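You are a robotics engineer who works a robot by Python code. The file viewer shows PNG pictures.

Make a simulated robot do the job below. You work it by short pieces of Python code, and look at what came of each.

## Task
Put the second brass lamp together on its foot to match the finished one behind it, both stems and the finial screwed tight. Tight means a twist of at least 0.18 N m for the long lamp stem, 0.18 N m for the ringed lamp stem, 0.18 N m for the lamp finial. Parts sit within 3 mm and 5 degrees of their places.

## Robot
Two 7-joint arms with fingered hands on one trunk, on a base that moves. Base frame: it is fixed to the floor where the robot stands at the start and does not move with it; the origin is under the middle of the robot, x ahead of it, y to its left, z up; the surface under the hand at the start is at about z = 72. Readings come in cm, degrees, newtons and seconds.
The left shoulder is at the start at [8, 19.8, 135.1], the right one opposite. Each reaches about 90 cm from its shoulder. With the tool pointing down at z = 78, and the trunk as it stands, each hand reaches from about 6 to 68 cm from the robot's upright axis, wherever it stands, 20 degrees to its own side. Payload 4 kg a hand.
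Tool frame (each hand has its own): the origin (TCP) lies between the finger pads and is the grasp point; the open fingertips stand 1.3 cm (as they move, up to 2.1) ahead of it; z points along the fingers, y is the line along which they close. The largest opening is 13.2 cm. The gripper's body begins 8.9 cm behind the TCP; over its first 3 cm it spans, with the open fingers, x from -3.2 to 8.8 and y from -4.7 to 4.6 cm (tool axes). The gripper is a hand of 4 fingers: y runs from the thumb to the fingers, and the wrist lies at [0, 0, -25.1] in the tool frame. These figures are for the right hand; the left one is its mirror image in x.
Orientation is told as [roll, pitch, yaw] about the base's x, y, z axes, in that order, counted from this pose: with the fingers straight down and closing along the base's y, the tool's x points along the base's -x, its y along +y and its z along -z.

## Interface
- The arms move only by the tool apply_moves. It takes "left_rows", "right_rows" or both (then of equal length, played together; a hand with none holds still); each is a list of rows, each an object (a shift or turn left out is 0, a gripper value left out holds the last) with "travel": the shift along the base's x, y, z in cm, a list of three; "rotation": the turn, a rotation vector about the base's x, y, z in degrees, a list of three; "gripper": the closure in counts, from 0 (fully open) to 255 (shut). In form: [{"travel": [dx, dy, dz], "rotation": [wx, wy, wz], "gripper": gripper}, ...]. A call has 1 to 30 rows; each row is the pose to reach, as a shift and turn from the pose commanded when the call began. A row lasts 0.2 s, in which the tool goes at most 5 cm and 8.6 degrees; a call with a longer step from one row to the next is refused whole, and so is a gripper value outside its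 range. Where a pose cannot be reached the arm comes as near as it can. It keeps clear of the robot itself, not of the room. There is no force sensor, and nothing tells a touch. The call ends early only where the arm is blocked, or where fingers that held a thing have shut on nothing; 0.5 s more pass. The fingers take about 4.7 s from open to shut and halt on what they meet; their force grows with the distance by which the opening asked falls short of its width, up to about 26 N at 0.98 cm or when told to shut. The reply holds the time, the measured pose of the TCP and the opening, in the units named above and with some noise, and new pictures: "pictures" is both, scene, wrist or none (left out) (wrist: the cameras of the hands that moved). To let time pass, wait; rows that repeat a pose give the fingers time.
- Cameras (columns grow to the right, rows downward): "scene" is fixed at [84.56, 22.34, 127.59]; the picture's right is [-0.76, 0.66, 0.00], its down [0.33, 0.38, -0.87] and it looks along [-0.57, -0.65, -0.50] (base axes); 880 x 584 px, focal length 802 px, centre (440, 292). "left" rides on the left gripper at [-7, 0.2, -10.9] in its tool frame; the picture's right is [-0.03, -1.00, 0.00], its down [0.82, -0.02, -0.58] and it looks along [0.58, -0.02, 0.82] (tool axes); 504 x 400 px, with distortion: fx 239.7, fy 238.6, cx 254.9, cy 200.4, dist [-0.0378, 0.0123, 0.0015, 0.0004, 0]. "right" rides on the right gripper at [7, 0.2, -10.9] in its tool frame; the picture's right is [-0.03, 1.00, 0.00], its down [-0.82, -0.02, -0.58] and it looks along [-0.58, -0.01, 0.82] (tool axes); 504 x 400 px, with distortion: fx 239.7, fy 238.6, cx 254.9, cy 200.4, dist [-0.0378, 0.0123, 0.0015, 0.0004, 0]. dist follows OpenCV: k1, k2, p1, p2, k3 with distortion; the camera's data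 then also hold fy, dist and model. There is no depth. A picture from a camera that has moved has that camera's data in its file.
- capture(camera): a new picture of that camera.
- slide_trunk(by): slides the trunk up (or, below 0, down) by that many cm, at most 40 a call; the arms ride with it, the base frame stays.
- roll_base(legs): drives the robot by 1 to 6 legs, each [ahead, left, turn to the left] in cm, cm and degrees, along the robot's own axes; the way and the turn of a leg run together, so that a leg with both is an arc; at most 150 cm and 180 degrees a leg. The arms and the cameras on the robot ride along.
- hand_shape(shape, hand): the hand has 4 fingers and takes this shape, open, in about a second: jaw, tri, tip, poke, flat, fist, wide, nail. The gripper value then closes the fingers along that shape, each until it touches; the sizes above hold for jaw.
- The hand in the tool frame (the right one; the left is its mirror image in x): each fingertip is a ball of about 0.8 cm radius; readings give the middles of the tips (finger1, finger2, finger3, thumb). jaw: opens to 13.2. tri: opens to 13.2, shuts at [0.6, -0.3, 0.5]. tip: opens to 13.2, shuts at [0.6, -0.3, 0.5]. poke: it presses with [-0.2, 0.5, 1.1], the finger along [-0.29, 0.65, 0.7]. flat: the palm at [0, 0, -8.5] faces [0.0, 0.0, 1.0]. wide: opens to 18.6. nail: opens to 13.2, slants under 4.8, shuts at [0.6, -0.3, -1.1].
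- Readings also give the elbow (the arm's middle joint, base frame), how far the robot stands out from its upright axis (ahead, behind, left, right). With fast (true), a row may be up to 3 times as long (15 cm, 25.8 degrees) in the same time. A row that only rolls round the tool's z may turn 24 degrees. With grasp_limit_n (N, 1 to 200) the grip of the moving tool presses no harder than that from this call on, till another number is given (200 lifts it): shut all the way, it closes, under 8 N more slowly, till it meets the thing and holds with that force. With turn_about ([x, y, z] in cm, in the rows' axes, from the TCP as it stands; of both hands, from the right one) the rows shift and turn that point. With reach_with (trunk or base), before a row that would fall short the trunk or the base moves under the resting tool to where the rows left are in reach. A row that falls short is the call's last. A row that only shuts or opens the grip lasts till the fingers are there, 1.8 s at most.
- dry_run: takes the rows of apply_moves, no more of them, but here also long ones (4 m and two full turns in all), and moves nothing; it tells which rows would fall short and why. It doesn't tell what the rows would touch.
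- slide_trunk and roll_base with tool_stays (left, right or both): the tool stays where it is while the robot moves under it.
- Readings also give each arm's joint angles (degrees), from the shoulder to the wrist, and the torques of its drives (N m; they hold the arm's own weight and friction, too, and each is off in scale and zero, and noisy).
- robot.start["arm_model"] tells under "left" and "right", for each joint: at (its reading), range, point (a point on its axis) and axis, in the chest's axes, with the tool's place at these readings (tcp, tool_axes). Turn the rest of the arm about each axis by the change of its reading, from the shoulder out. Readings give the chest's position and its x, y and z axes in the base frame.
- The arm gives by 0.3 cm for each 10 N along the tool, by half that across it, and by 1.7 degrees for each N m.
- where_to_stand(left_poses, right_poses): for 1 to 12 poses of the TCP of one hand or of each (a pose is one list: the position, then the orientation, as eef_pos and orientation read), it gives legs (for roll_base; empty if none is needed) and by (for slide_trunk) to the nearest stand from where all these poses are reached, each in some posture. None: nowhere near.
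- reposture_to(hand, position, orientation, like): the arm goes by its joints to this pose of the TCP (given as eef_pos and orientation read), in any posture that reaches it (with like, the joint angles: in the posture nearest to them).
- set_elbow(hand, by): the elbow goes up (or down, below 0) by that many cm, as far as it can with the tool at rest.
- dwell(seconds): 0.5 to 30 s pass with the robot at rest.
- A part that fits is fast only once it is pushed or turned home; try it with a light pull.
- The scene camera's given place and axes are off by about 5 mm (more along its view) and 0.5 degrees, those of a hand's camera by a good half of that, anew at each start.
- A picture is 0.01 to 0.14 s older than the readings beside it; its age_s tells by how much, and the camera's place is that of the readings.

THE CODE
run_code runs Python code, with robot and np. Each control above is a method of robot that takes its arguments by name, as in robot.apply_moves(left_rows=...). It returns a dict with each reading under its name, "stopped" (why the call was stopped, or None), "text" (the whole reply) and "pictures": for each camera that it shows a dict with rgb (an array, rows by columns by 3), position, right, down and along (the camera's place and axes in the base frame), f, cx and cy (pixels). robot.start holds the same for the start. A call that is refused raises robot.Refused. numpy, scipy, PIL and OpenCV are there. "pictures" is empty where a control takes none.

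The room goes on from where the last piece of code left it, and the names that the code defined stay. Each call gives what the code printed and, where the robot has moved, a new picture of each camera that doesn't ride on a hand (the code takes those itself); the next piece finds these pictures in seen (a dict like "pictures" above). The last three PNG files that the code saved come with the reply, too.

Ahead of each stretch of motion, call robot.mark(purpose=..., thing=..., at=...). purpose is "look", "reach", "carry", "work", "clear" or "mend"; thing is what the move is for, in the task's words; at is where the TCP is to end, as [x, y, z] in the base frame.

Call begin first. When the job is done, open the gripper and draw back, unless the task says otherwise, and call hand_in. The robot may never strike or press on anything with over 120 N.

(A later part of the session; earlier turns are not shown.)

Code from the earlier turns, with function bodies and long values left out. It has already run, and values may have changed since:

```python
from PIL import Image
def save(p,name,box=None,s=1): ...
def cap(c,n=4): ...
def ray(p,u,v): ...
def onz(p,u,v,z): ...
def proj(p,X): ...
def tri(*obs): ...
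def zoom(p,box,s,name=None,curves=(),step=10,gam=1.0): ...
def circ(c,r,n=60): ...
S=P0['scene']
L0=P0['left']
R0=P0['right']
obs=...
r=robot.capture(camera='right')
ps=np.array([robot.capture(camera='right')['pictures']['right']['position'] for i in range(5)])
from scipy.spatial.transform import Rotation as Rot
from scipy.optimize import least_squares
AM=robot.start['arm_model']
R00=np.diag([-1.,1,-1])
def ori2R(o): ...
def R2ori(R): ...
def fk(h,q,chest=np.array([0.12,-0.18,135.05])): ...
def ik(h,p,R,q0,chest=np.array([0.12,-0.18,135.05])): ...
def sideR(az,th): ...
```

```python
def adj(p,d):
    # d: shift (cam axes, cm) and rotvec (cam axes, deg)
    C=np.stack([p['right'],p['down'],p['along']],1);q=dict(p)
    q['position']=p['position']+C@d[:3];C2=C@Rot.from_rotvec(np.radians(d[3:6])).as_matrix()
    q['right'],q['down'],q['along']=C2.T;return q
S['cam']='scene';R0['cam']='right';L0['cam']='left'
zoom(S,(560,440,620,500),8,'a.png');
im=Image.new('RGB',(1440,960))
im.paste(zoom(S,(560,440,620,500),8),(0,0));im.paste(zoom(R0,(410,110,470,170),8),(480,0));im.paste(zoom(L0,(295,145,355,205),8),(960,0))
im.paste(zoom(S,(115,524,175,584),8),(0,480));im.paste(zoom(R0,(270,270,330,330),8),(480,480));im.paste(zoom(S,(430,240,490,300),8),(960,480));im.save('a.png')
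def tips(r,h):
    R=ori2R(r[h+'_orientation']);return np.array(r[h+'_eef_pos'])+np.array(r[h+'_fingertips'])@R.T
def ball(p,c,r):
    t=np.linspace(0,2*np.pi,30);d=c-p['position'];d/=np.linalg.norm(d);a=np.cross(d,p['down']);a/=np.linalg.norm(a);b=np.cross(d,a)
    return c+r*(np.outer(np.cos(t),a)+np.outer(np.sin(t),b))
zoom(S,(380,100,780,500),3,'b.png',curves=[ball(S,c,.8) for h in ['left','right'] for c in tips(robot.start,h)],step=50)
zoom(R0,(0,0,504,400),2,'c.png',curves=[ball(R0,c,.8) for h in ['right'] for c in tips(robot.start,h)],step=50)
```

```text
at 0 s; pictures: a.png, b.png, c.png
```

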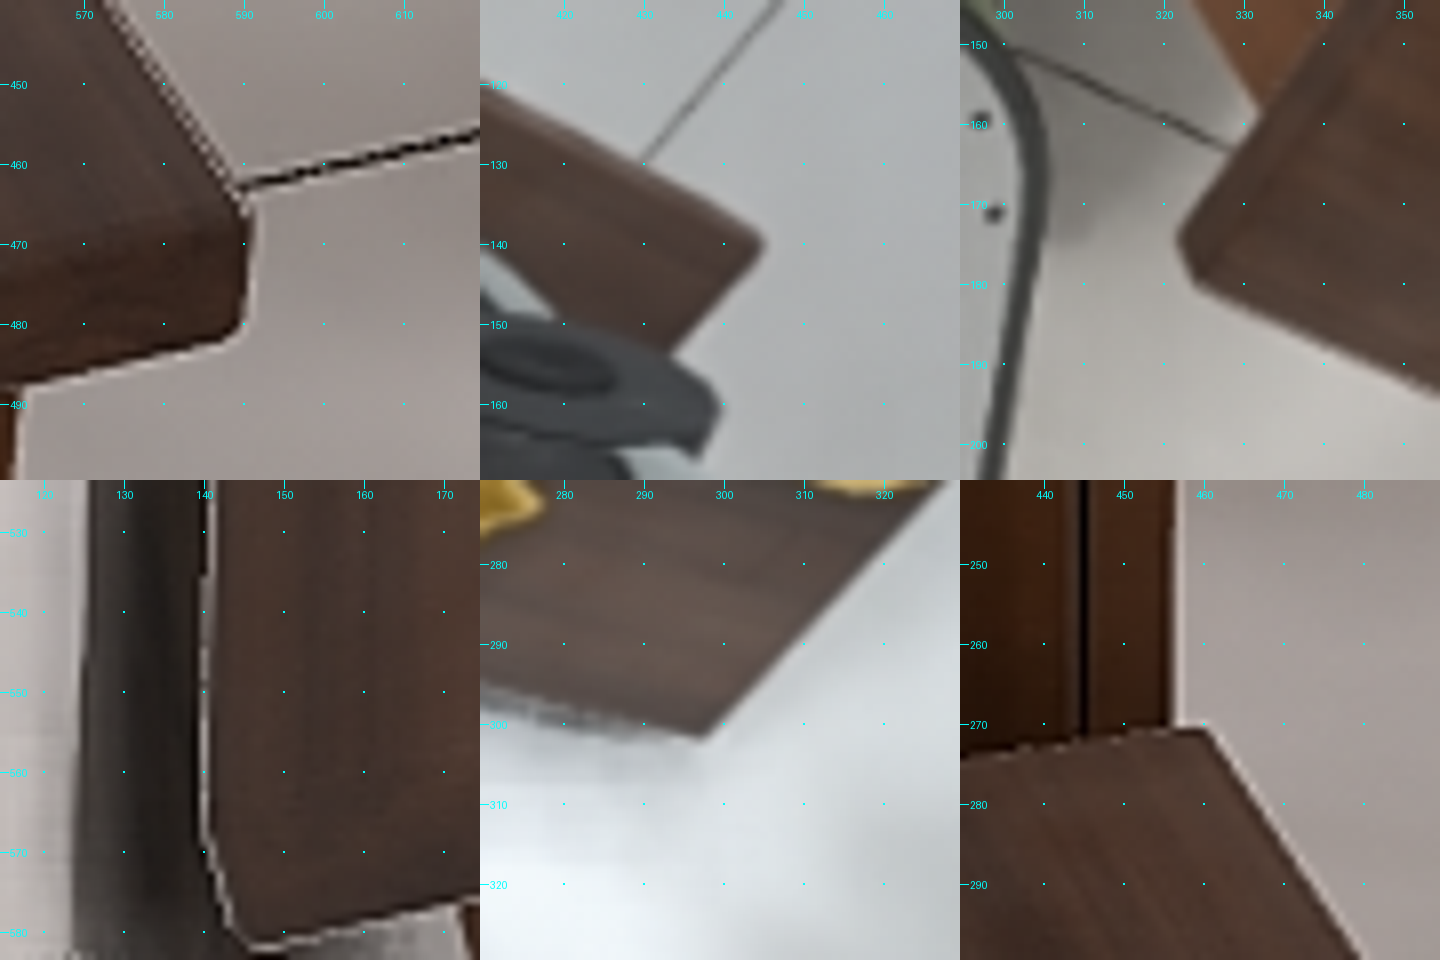

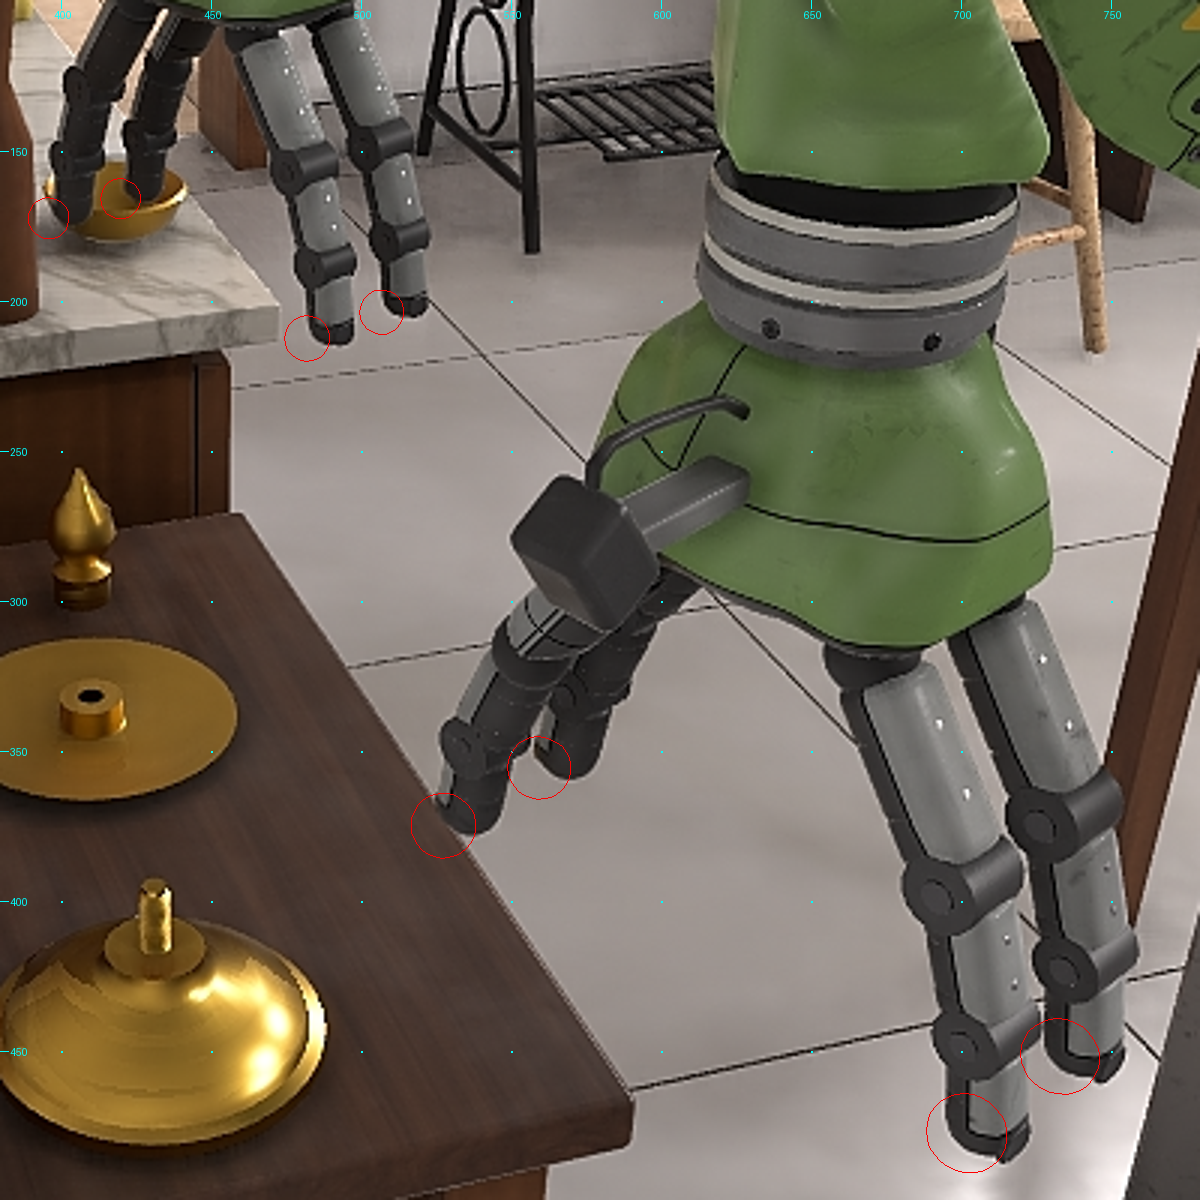

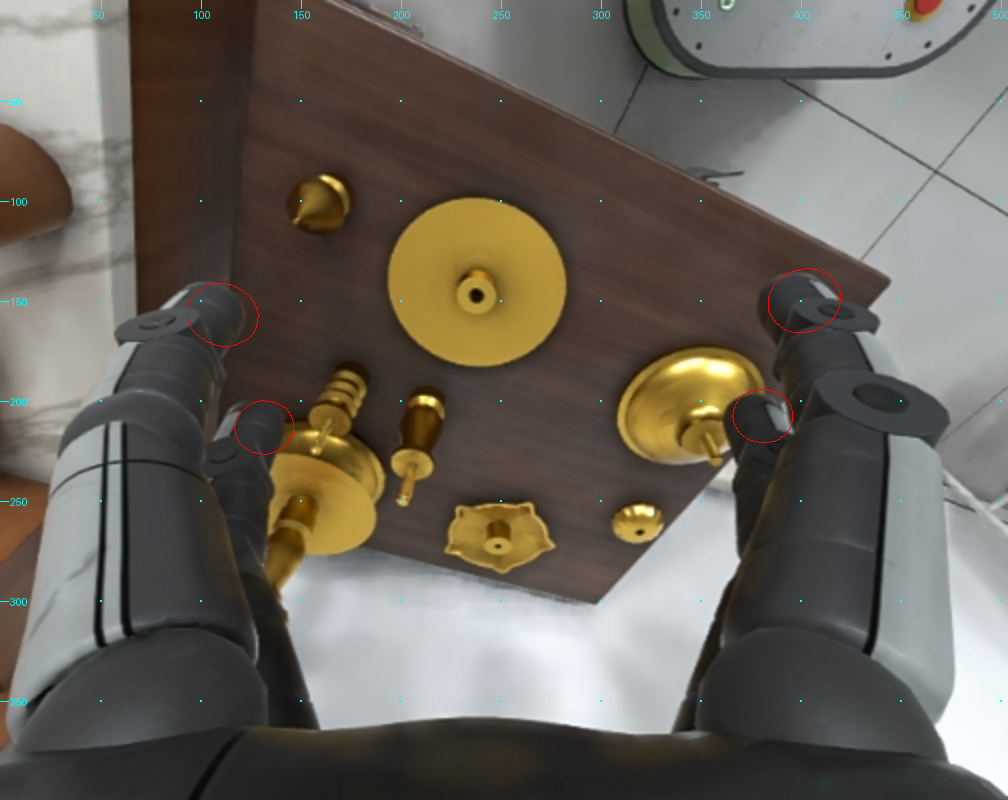

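```python
V={'S':S,'R0':R0,'L0':L0}
# observations: (view, part, level, u, v); parts are upright, so levels share x,y
OB=[]
def add(view,**k):
    for n,(u,v) in k.items():
        a,b=n.split('_');OB.append((view,a,b,u,v))
add('S',foot_tip=(431.4,395.0),foot_top=(431.1,415.4),plate_top=(409.6,331.4),fin_tip=(405.6,256.2),long_tip=(318,276.2),long_top=(320,301.2),ring_tip=(310.5,265.6),ring_top=(312.6,289.8),bowl_top=(226.8,413.2),knob_top=(309.8,473.2),c1_tab=(591,465.5),c2_tab=(139.8,568.5))
add('R0',foot_tip=(357.3,230.2),foot_top=(352.2,218.0),plate_top=(237.6,147.2),fin_tip=(147.2,110.2),long_tip=(200.8,250),long_top=(205.5,231.8),ring_tip=(157.3,225),ring_top=(164.4,209.8),bowl_top=(248.3,272.5),knob_top=(319.3,265.6),c1_tab=(446.5,139.8),c2_tab=(297.8,302.2))
add('L0',foot_tip=(470.8,133.2),foot_top=(454.8,125.8),c1_tab=(323.3,180))
KN=[] # known points: (view, X, u, v, sigma)
tr=tips(robot.start,'right');tl=tips(robot.start,'left')
for X,uv in zip(tr,[(514.5,198.5),(490.2,207.5),(404.2,168.2),(427.8,161.2)]): KN.append(('S',X,*uv,1.5))
for X,uv in zip(tl,[(708.8,472.2),(741.5,446.8),(568.8,348.8),(536.5,367.2)]): KN.append(('S',X,*uv,2.5))
for X,uv in zip(tr,[(396.5,151.5),(377,210),(125,213.5),(104,157)]): KN.append(('R0',X,*uv,2))
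CAL={c:np.zeros(6) for c in ['scene','left','right']}
XY={};ZZ={};DV={}
def ba(verbose=True):
    parts=sorted({o[1] for o in OB});lv=sorted({(o[1]+'_'+o[2]) if o[2]!='tab' else 'tab' for o in OB});vs=[v for v in V if V[v]['cam']!='scene']
    key=lambda o:(o[1]+'_'+o[2]) if o[2]!='tab' else 'tab'
    for o in OB:
        if key(o) not in ZZ: ZZ[key(o)]=76.
        if o[1] not in XY: XY[o[1]]=onz(V[o[0]],o[3],o[4],76)[:2]
    x0=np.r_[np.concatenate([CAL[c] for c in CAL]),np.zeros(6*len(vs)),np.concatenate([XY[p] for p in parts]),[ZZ[l] for l in lv]]
    def un(x):
        cal={c:x[6*i:6*i+6] for i,c in enumerate(CAL)};k=18
        dv={v:x[k+6*i:k+6*i+6] for i,v in enumerate(vs)};k+=6*len(vs)
        xy={p:x[k+2*i:k+2*i+2] for i,p in enumerate(parts)};k+=2*len(parts)
        return cal,dv,xy,dict(zip(lv,x[k:]))
    def f(x):
        cal,dv,xy,zz=un(x);W={v:adj(V[v],cal[V[v]['cam']]+dv.get(v,0)) for v in V};r=[]
        for o in OB: r+=list((proj(W[o[0]],np.r_[xy[o[1]],zz[key(o)]])[0]-o[3:5])/(0.4 if o[2]!='tab' else 1))
        for v,X,u,w,s in KN: r+=list((proj(W[v],X)[0]-[u,w])/s)
        r+=list(cal['scene']/[.5,.5,.8,.5,.5,.5])+list(cal['left']/.3)+list(cal['right']/.3)
        for v in vs: r+=list(dv[v]/[.04,.04,.04,.08,.08,.08])
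        r.append((zz['tab']-72)/.3)
        return np.array(r)
    s=least_squares(f,x0,loss='soft_l1',f_scale=2);cal,dv,xy,zz=un(s.x);CAL.update(cal);XY.update(xy);ZZ.update(zz);DV.update(dv)
    sd=un(np.sqrt(np.diag(np.linalg.pinv(s.jac.T@s.jac))))
    if verbose:
        for c in cal: print(c,cal[c],'+-',sd[0][c])
        for p in xy: print(p,xy[p],'+-',sd[2][p],{l:round(float(zz[l]),2) for l in zz if l.startswith(p+'_')})
        print('tab',zz['tab'],sd[3]['tab'],'rms',np.sqrt(np.mean(s.fun**2)))
        for i,o in enumerate(OB):
            if np.abs(s.fun[2*i:2*i+2]).max()>2.5: print('res',o,s.fun[2*i:2*i+2])
ba()
def C(p): return adj(p,CAL[p['cam']])
Sc=C(S)
def at(p,z): return np.r_[XY[p],z]
T=ZZ['tab']
zoom(Sc,(170,380,500,515),4,'a.png',gam=.8,curves=[circ(at('foot',T),5.8),circ(at('foot',T+.6),5.8),circ(at('foot',ZZ['foot_top']),1.7),circ(at('foot',ZZ['foot_tip']),.5),circ(at('knob',T+1.3),2.45),circ(at('knob',ZZ['knob_top']),.45),circ(at('bowl',ZZ['bowl_top']),1.3),circ(at('bowl',T+.6),1.3),circ(at('bowl',T+2),4.7)])
zoom(Sc,(285,245,475,380),7,'b.png',gam=.8,curves=[circ(at('plate',ZZ['plate_top']),1.3),circ(at('plate',T+.6),1.3),circ(at('plate',T+1),6),circ(at('long',T),1.4),circ(at('long',ZZ['long_top']),1.45),circ(at('long',T+3.5),1.55),circ(at('fin',T),1.3),circ(at('fin',T+3.7),1.5),circ(at('ring',ZZ['ring_top']),1.4)])
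```

```text
scene [-0.44 -0.09 -0.42 -0.45 -0.3  -0.06] +- [0.27 0.26 0.31 0.19 0.18 0.19]
left [ 0.11  0.2   0.1  -0.12  0.04  0.02] +- [0.22 0.19 0.21 0.27 0.26 0.27]
right [ 0.28 -0.07  0.07 -0.06  0.14 -0.39] +- [0.1  0.08 0.09 0.2  0.23 0.2 ]
bowl [ 59.05 -42.55] +- [0.14 0.15] {'bowl_top': 74.39}
c1 [ 33.94 -14.05] +- [0.15 0.14] {}
c2 [ 73.69 -31.33] +- [0.2  0.22] {}
fin [ 27.66 -51.77] +- [0.08 0.11] {'fin_tip': 78.48}
foot [ 44.41 -26.6 ] +- [0.11 0.09] {'foot_tip': 78.72, 'foot_top': 76.15}
knob [ 57.33 -29.26] +- [0.14 0.13] {'knob_top': 74.35}
long [ 43.54 -47.73] +- [0.1  0.09] {'long_tip': 82.98, 'long_top': 79.64}
plate [ 33.98 -43.17] +- [0.09 0.1 ] {'plate_top': 73.59}
ring [ 41.1  -53.33] +- [0.1  0.11] {'ring_tip': 81.08, 'ring_top': 77.79}
tab 71.81292983887474 0.14273906127913552 rms 0.5044900097126263
at 0 s; pictures: a.png, b.png
```

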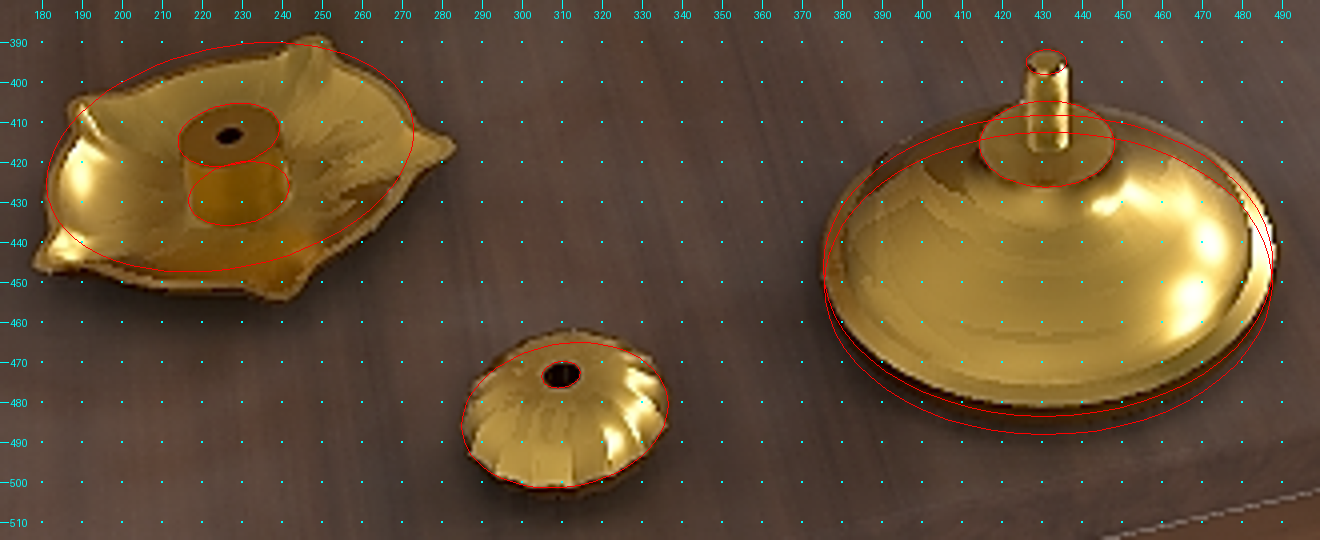

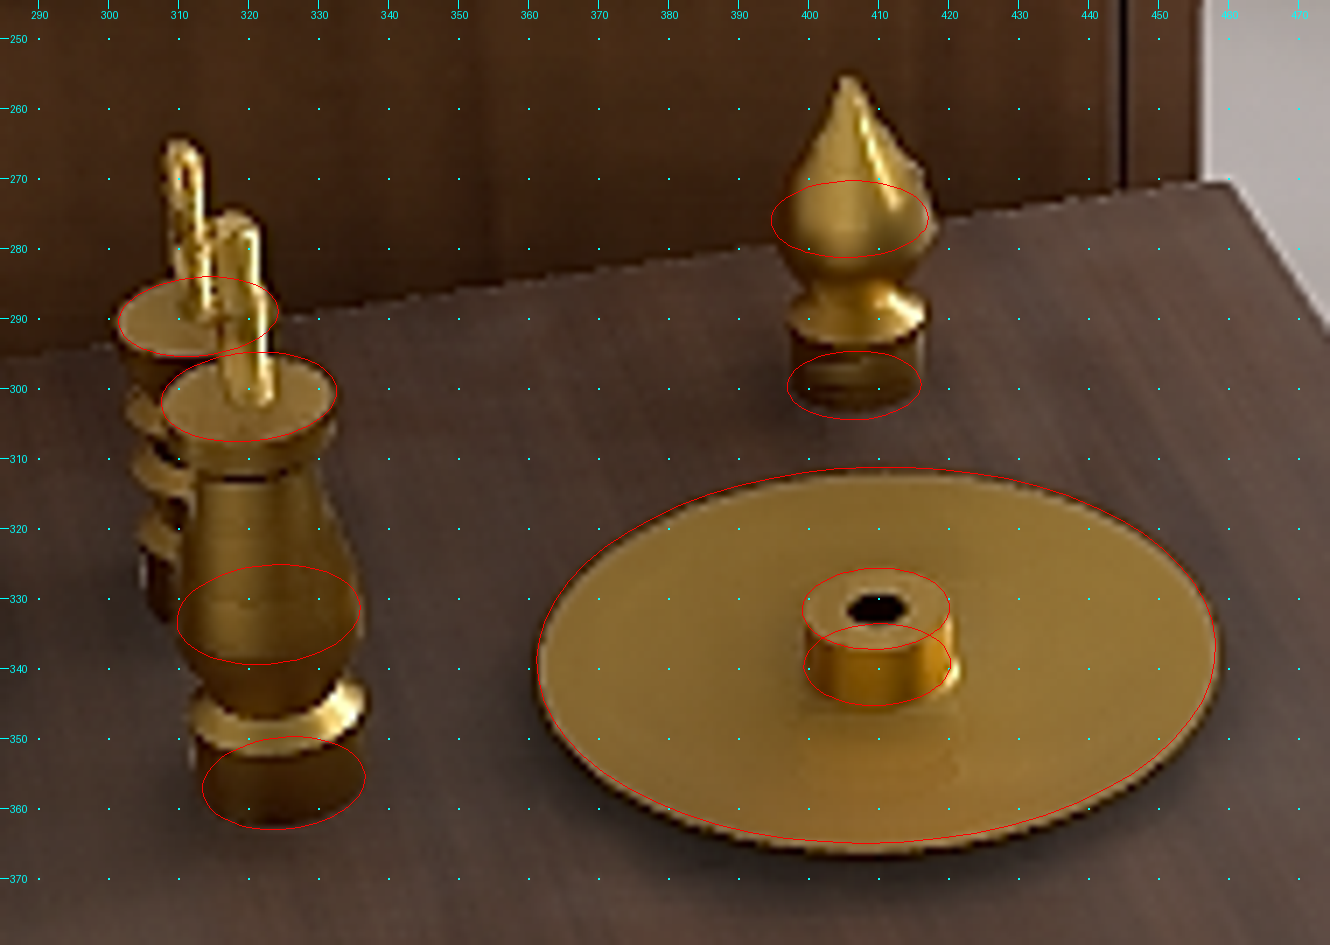

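```python
CMD={'left':[np.array([45.8,-2.83,93.0]),R00.copy()],'right':[np.array([28.3,-41.02,93.0]),R00.copy()]}
def row(h,p,R,g=None):
    d={'travel':[float(x) for x in np.array(p)-CMD[h][0]],'rotation':[float(x) for x in Rot.from_matrix(R@CMD[h][1].T).as_rotvec(degrees=True)]}
    if g is not None: d['gripper']=float(g)
    return d
def yawR(y): return ori2R([0,0,y])
for az,th in [(-30,30),(-40,30),(-40,20),(-50,30)]:
    r=robot.dry_run(left_rows=[row('left',np.array([44.4,-26.6,74.8])-sideR(az,th)[:,2]*10,sideR(az,th)),row('left',[44.4,-26.6,74.8],sideR(az,th))]);print(az,th,r['text'])
    q=np.array(AM['left']['at'])
    for s in np.linspace(0,1,12):
        q,e=ik('left',CMD['left'][0]*(1-s)+s*np.array([44.4,-26.6,74.8]),Rot.from_rotvec(s*Rot.from_matrix(sideR(az,th)@R00.T).as_rotvec()).as_matrix()@R00,q)
    print(q,e)
for p in [[59.05,-42.55,74.2],[57.3,-29.3,73.6],[44.4,-26.6,102],[27.7,-51.8,76]]:
    r=robot.dry_run(right_rows=[row('right',p,yawR(0))]);print(p,r['text'])
print(r)
```

```text
-30 30 every row is in reach
left fingertips at the last pose, as now bent (base frame): [[49.2, -20.8, 76.2], [47.6, -19.9, 73.1], [40.2, -32.8, 73.1], [41.8, -33.7, 76.2]]
[-63.58  23.65 -11.98  52.28  96.8   34.55  -8.32] 0.00217627807242939
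-40 30 every row is in reach
left fingertips at the last pose, as now bent (base frame): [[50.1, -21.8, 76.2], [48.7, -20.6, 73.1], [39.2, -32.0, 73.1], [40.6, -33.1, 76.2]]
[-58.53  19.43 -11.57  58.03 108.92  20.25 -20.61] 0.003562762734587944
-40 20 every row is in reach
left fingertips at the last pose, as now bent (base frame): [[49.9, -21.6, 76.4], [49.0, -20.8, 73.0], [39.5, -32.2, 73.0], [40.4, -32.9, 76.4]]
[-59.48  23.12 -13.22  45.42  48.15  26.08  37.74] 0.00618673203025899
-50 30 every row is in reach
left fingertips at the last pose, as now bent (base frame): [[50.8, -22.8, 76.2], [49.7, -21.5, 73.1], [38.4, -31.0, 73.1], [39.5, -32.4, 76.2]]
[-52.84  17.46 -10.77  59.83 157.71   8.17 -70.51] 0.0020205710946506732
[59.05, -42.55, 74.2] right hand would fall short: row 1 (row 1: the arm is stretched; short by 1.7 cm and 0.0 degrees; the last pose is in reach with the trunk moved by -15.0 cm; with reach_with the robot looks for a place from which the rows are in reach)
right fingertips at the last pose, as now bent (base frame): [[57.3, -35.1, 73.8], [60.9, -35.1, 73.8], [60.9, -49.9, 73.8], [57.3, -49.9, 73.8]]
[57.3, -29.3, 73.6] every row is in reach
right fingertips at the last pose, as now bent (base frame): [[55.5, -21.8, 73.2], [59.1, -21.9, 73.2], [59.1, -36.7, 73.2], [55.5, -36.6, 73.2]]
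[44.4, -26.6, 102] every row is in reach
right fingertips at the last pose, as now bent (base frame): [[42.6, -19.1, 101.6], [46.2, -19.2, 101.6], [46.2, -34.0, 101.6], [42.6, -33.9, 101.6]]
[27.7, -51.8, 76] every row is in reach
right fingertips at the last pose, as now bent (base frame): [[25.9, -44.3, 75.6], [29.5, -44.4, 75.6], [29.5, -59.2, 75.6], [25.9, -59.1, 75.6]]
{'stopped': None, 'text': 'every row is in reach\nright fingertips at the last pose, as now bent (base frame): [[25.9, -44.3, 75.6], [29.5, -44.4, 75.6], [29.5, -59.2, 75.6], [25.9, -59.1, 75.6]]', 'every row is in reach': '', 'right fingertips at the last pose, as now bent (base frame)': [[25.9, -44.3, 75.6], [29.5, -44.4, 75.6], [29.5, -59.2, 75.6], [25.9, -59.1, 75.6]], 'pictures': {}}
at 0 s; pictures: scene
```

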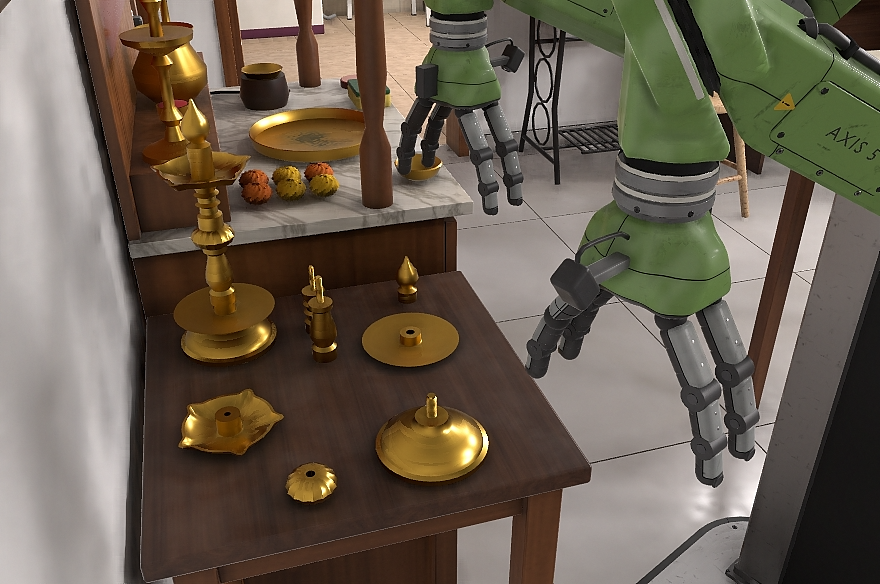

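```python
from scipy.interpolate import PchipInterpolator
LOG=[]
def g_of(w): return float(np.clip(255*(1-w/13.2),0,255))
def ease(n):
    t=np.arange(1,n+1)/n;a=0.25
    v=lambda t:np.where(t<a,t*t/(2*a),np.where(t>1-a,1-a-(1-t)**2/(2*a),t-a/2))
    return v(t)/(1-a)
def path(h,pts,R=None,n=None,rv=None,speed=2.8,rspan=(0,1),rnd=3.0):
    """rounded polyline from the commanded pose; turn rv (deg rotvec) spread over rspan of the way"""
    P=[CMD[h][0]]+[np.array(p,float) for p in pts];Q=[P[0]]
    for i in range(1,len(P)-1):
        a,b=P[i-1]-P[i],P[i+1]-P[i];la,lb=np.linalg.norm(a),np.linalg.norm(b);k=min(rnd,la*.5,lb*.5)
        A,B=P[i]+a/la*k,P[i]+b/lb*k
        for t in np.linspace(0,1,12): Q.append((1-t)**2*A+2*t*(1-t)*P[i]+t*t*B)
    Q.append(P[-1]);Q=np.array(Q);s=np.r_[0,np.cumsum(np.linalg.norm(np.diff(Q,axis=0),axis=1)+1e-9)]
    if rv is None: rv=np.zeros(3) if R is None else Rot.from_matrix(R@CMD[h][1].T).as_rotvec(degrees=True)
    rv=np.array(rv,float)
    if n is None: n=int(max(2,np.ceil(s[-1]/speed/.75),np.ceil(np.linalg.norm(rv)/8.4/.75/(rspan[1]-rspan[0]))))
    out=[]
    for e in ease(n):
        p=np.array([np.interp(e*s[-1],s,Q[:,k]) for k in range(3)]);w=np.clip((e-rspan[0])/(rspan[1]-rspan[0]),0,1)
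        out.append((p,Rot.from_rotvec(rv*w,degrees=True).as_matrix()@CMD[h][1]))
    return out
def show(r,hs=('right',)):
    print('t',r['time_s'],'stopped',r['stopped'],'chest',r['chest position'])
    for h in hs:
        print(h,r[h+'_eef_pos'],r[h+'_orientation'],'cmd',CMD[h][0],R2ori(CMD[h][1]),'w',r[h+'_gripper_width']);print('  tips',r[h+'_fingertips']);print('  q',r[h+'_joint angles'],'tau',r[h+'_joint torques'])
def go(right=None,left=None,gr=None,gl=None,dry=False,quiet=False,**kw):
    global last
    a={}
    for h,ps,g in (('right',right,gr),('left',left,gl)):
        if ps is not None:
            gs=g if isinstance(g,(list,np.ndarray)) else [g]*len(ps)
            a[h+'_rows']=[row(h,p,R,x) for (p,R),x in zip(ps,gs)]
    if dry:
        r=robot.dry_run(**a);print(len(right or left),r['text']);return r
    r=robot.apply_moves(**a,**kw);last=r
    for h,ps in (('right',right),('left',left)):
        if ps is not None: CMD[h]=[ps[-1][0].copy(),ps[-1][1].copy()]
    LOG.append((r,{h:[CMD[h][0].copy(),CMD[h][1].copy()] for h in CMD}))
    if r['stopped']: print('STOPPED',r['text'])
    if not quiet: show(r,[h for h,ps in (('right',right),('left',left)) if ps is not None])
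    return r
def view(name,c,n=4):
    p=cap(c,n);p['cam']=c;p['read']=last;PIC[name]=p;return p
PIC={}
RL=sideR(-35,17)
Lhold=np.r_[XY['foot'],73.0]-RL@np.array([1.8,0,0.5]);Lpre=Lhold-RL[:,2]*9
print(Lhold,Lpre,Rot.from_matrix(RL@R00.T).magnitude()*57.3)
pl=path('left',[Lpre-RL[:,2]*2+[0,0,2],Lpre],RL,n=18);pr=path('right',[at('plate',79)],n=18)
d=go(pr,pl,g_of(3.6),0,dry=True)
if 'every row' in d['text']:
    r=go(pr,pl,g_of(3.6),0);print(r['text'])
    R1=view('R1','right');L1=view('L1','left')
    zoom(C(R1),(0,0,504,400),3,'a.png',step=50,curves=[circ(at('plate',ZZ['plate_top']),1.3),circ(at('plate',72.72),6)]+[ball(C(R1),c,.8) for c in tips(r,'right')])
    zoom(C(L1),(0,0,504,400),3,'b.png',step=50,curves=[circ(at('foot',ZZ['foot_top']),1.7),circ(at('foot',ZZ['foot_tip']),.4),circ(at('foot',72.72),5.8),circ(at('foot',72),5.8)]+[ball(C(L1),c,.8) for c in tips(r,'left')])
```

```text
[ 44.45 -26.63  74.87] [ 37.4  -21.69  77.5 ] 79.89752832289246
18 every row is in reach
left fingertips at the last pose, as now bent (base frame): [[42.4, -16.2, 79.1], [41.5, -15.6, 75.7], [33.0, -27.7, 75.7], [33.9, -28.3, 79.1]]
right fingertips at the last pose, as now bent (base frame): [[32.2, -35.7, 78.6], [35.8, -35.7, 78.6], [35.8, -50.5, 78.6], [32.2, -50.5, 78.6]]
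t 4.8 stopped None chest [0.06, -0.22, 135.0]
right [33.95, -43.12, 79.1] [0.1, 0.0, 0.0] cmd [ 33.98 -43.17  79.  ] [0. 0. 0.] w 3.46
  tips [[1.82, 2.62, 0.49], [-1.8, 2.54, 0.56], [-1.81, -2.62, 0.5], [1.8, -2.64, 0.61]]
  q [42.0, -18.7, 40.3, 74.2, 140.3, 117.9, 8.3] tau [0.58, 7.03, 10.61, 6.75, -0.07, 0.02, 0.0]
left [37.39, -21.54, 77.44] [-0.4, -73.0, -34.6] cmd [ 37.4  -21.69  77.5 ] [  0. -73. -35.] w 13.15
  tips [[-1.81, 7.48, 0.41], [1.82, 7.44, 0.45], [1.75, -7.44, 0.52], [-1.86, -7.38, 0.59]]
  q [-70.8, 6.3, -14.0, 72.3, 72.5, 39.9, 10.4] tau [-0.63, 8.1, 4.33, 5.91, -0.66, 0.13, -0.03]
time_s: 4.8
left_eef_pos: [37.39, -21.54, 77.44]
left_orientation: [-0.4, -73.0, -34.6]
left_gripper_width: 13.15
left_shape: jaw
left_fingertips: [[-1.81, 7.48, 0.41], [1.82, 7.44, 0.45], [1.75, -7.44, 0.52], [-1.86, -7.38, 0.59]]
left_joint angles: [-70.8, 6.3, -14.0, 72.3, 72.5, 39.9, 10.4]
left_joint torques: [-0.63, 8.1, 4.33, 5.91, -0.66, 0.13, -0.03]
left_elbow: [9.2, 16.75, 101.08]
right_eef_pos: [33.95, -43.12, 79.1]
right_orientation: [0.1, 0.0, 0.0]
right_gripper_width: 3.46
right_shape: jaw
right_fingertips: [[1.82, 2.62, 0.49], [-1.8, 2.54, 0.56], [-1.81, -2.62, 0.5], [1.8, -2.64, 0.61]]
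right_joint angles: [42.0, -18.7, 40.3, 74.2, 140.3, 117.9, 8.3]
right_joint torques: [0.58, 7.03, 10.61, 6.75, -0.07, 0.02, 0.0]
right_elbow: [11.22, -22.43, 104.93]
left joints allow a turn about the tool's z of: [180.0, -160.0]
right joints allow a turn about the tool's z of: [160.0, -190.0]
trunk travel left (down, up): [-76.0, 8.0]
robot x, y, heading: [-0.26, -0.24, 0.1]
stands out: [43.7, 27.5, 28.3, 49.6]
chest position: [0.06, -0.22, 135.0]
chest axes: [[1.0, 0.0, -0.0009], [0.0, 1.0, 0.0011], [0.0009, -0.0011, 1.0]]
at 5 s; pictures: scene, a.png, b.png
```

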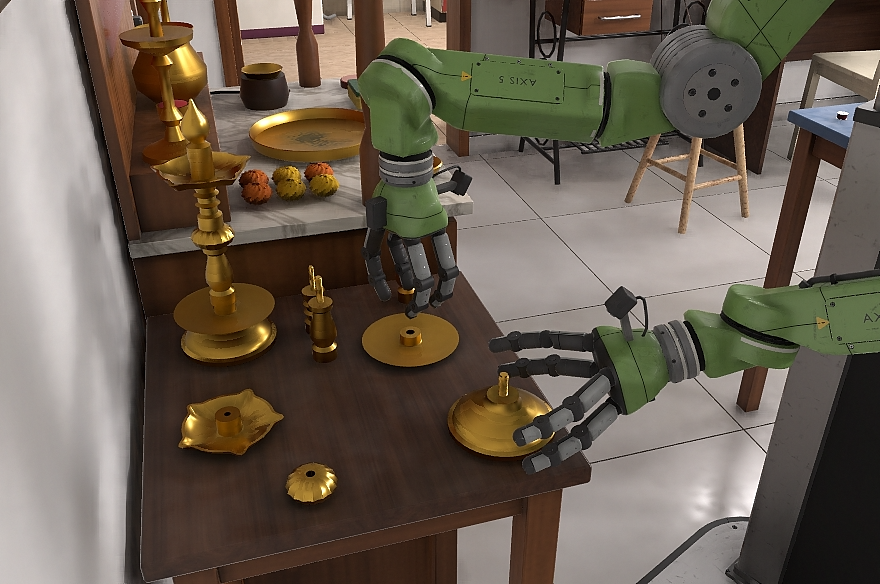

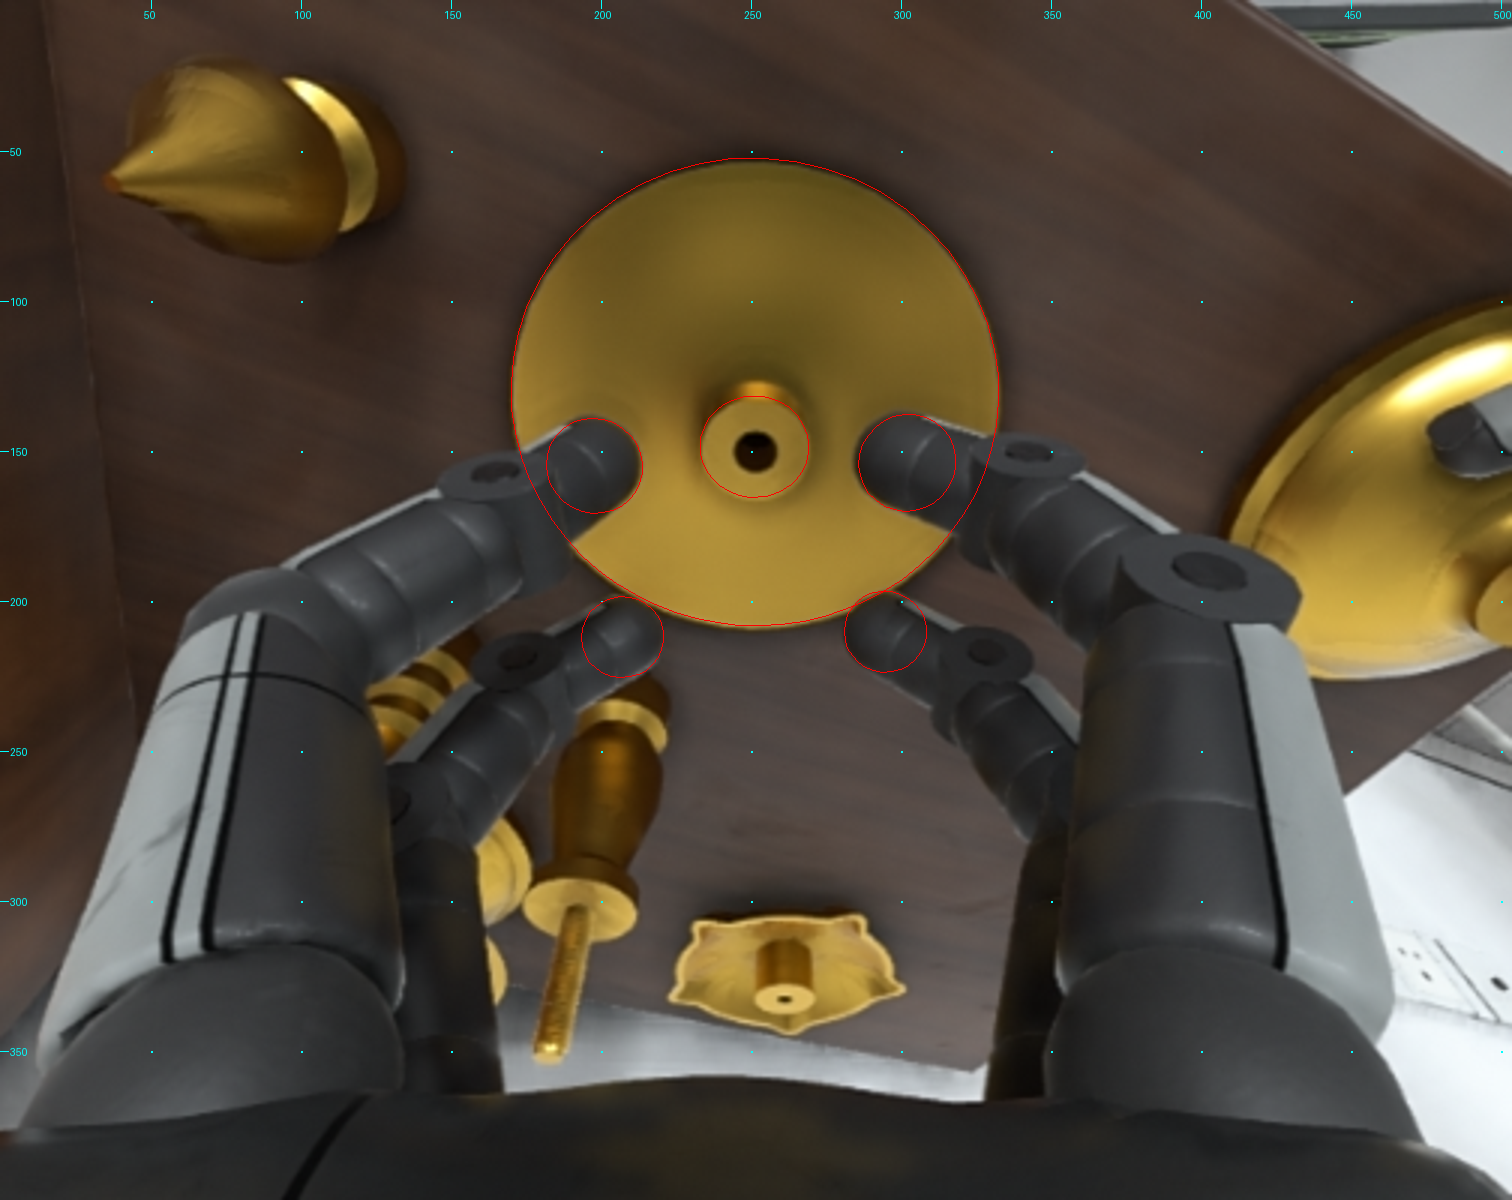

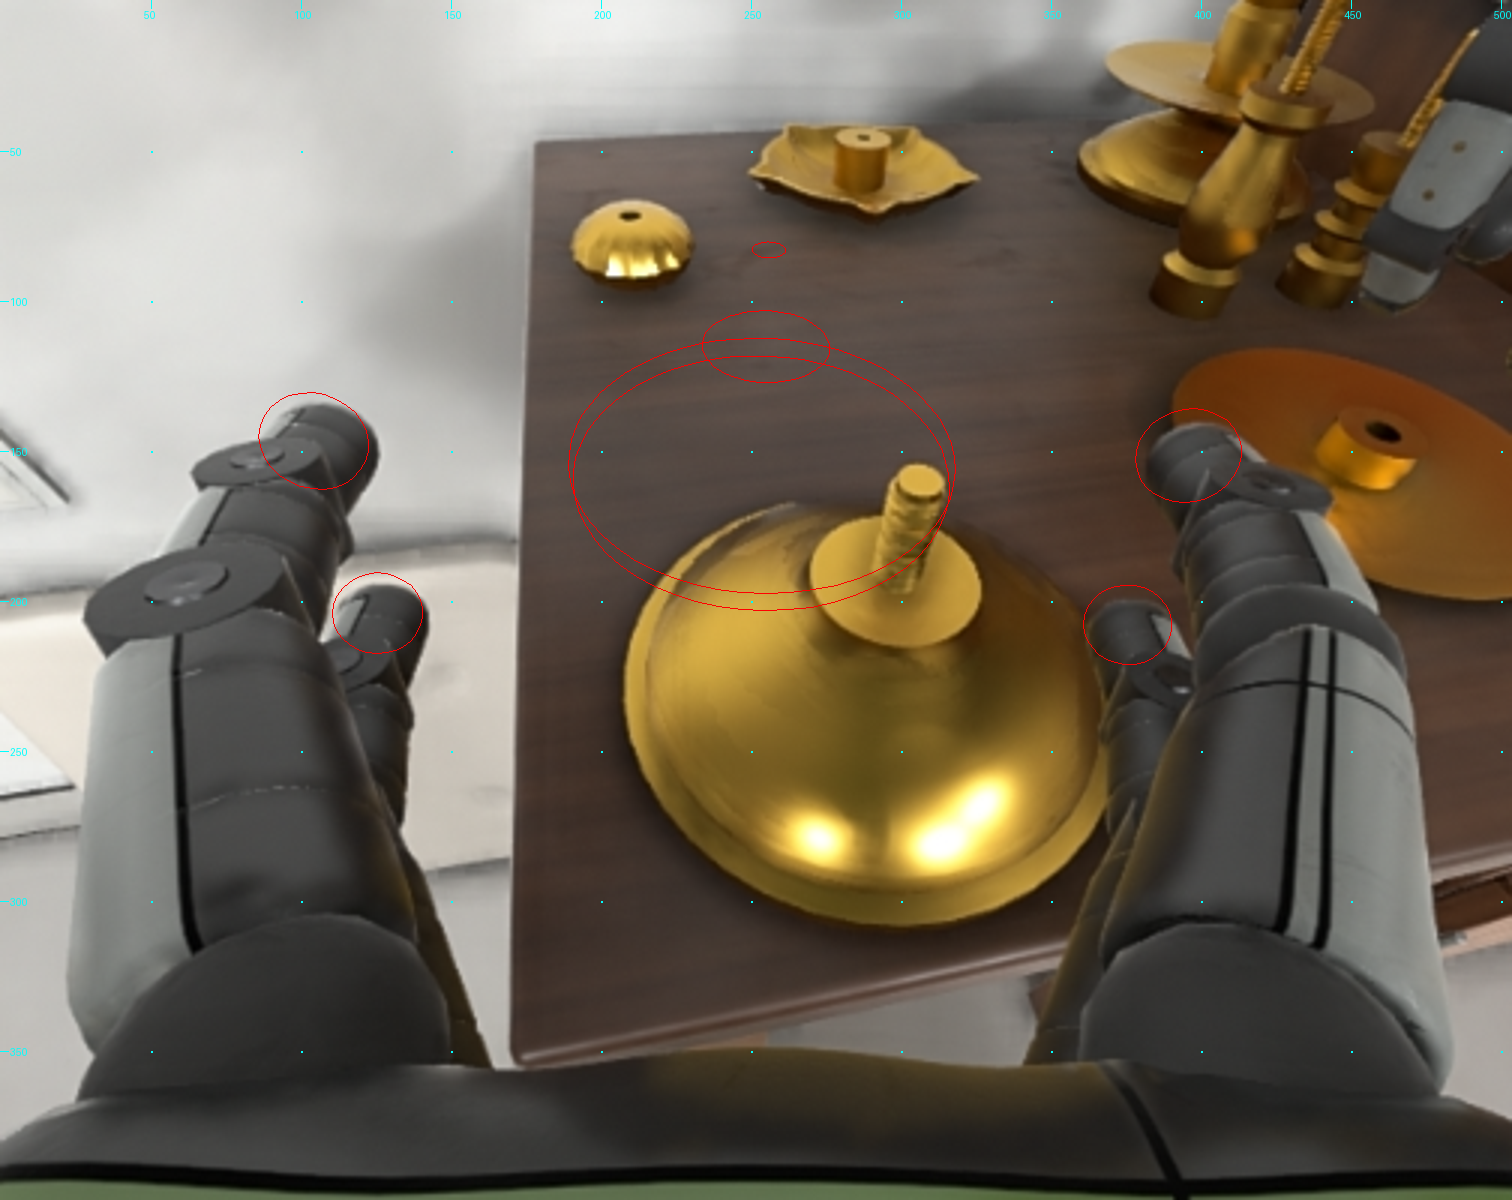

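```python
FOOT0=XY['foot'].copy()
for p,R in pl[6:]:
    t=p+np.array([[-1.8,-7.4,.5],[1.8,-7.4,.5]])@R.T;print(t[0],t[1])
S1=view('S1','scene')
im=Image.new('RGB',(1500,1000))
im.paste(zoom(S1,(475,365,525,415),10),(0,0));im.paste(zoom(L1,(265,150,336,221),7),(500,0));im.paste(zoom(L1,(430,120,480,170),10),(1000,0))
im.paste(zoom(L1,(170,35,241,106),7),(0,500));im.paste(zoom(L1,(260,30,310,80),10),(500,500));im.paste(zoom(L1,(404,0,504,100),5),(1000,500));im.save('a.png')
im=Image.new('RGB',(1500,1000))
im.paste(zoom(R1,(20,35,70,85),10),(0,0));im.paste(zoom(R1,(225,125,275,175),10),(500,0));im.paste(zoom(R1,(160,285,231,356),7),(1000,0))
im.paste(zoom(R1,(235,300,285,350),10),(0,500));im.paste(zoom(R1,(295,330,345,380),10),(500,500));im.paste(zoom(S1,(360,230,460,330),5),(1000,500));im.save('b.png')
zoom(S1,(430,280,700,490),5,'c.png')
```

```text
[ 42.15 -17.4   88.91] [ 38.94 -16.86  87.37]
[ 40.93 -18.84  88.06] [ 37.89 -18.24  86.22]
[ 39.68 -20.27  87.17] [ 36.86 -19.61  85.04]
[ 38.43 -21.67  86.25] [ 35.84 -20.97  83.85]
[ 37.17 -23.06  85.28] [ 34.84 -22.33  82.64]
[ 35.91 -24.42  84.27] [ 33.85 -23.69  81.41]
[ 34.64 -25.76  83.22] [ 32.89 -25.04  80.16]
[ 33.54 -27.04  82.07] [ 32.09 -26.35  78.84]
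[ 33.43 -27.8   80.79] [ 32.24 -27.14  77.46]
[ 33.73 -28.1   79.84] [ 32.72 -27.47  76.44]
[ 33.92 -28.27  79.27] [ 33.02 -27.66  75.83]
[ 33.98 -28.33  79.07] [ 33.12 -27.73  75.63]
at 5 s; pictures: a.png, b.png, c.png
```

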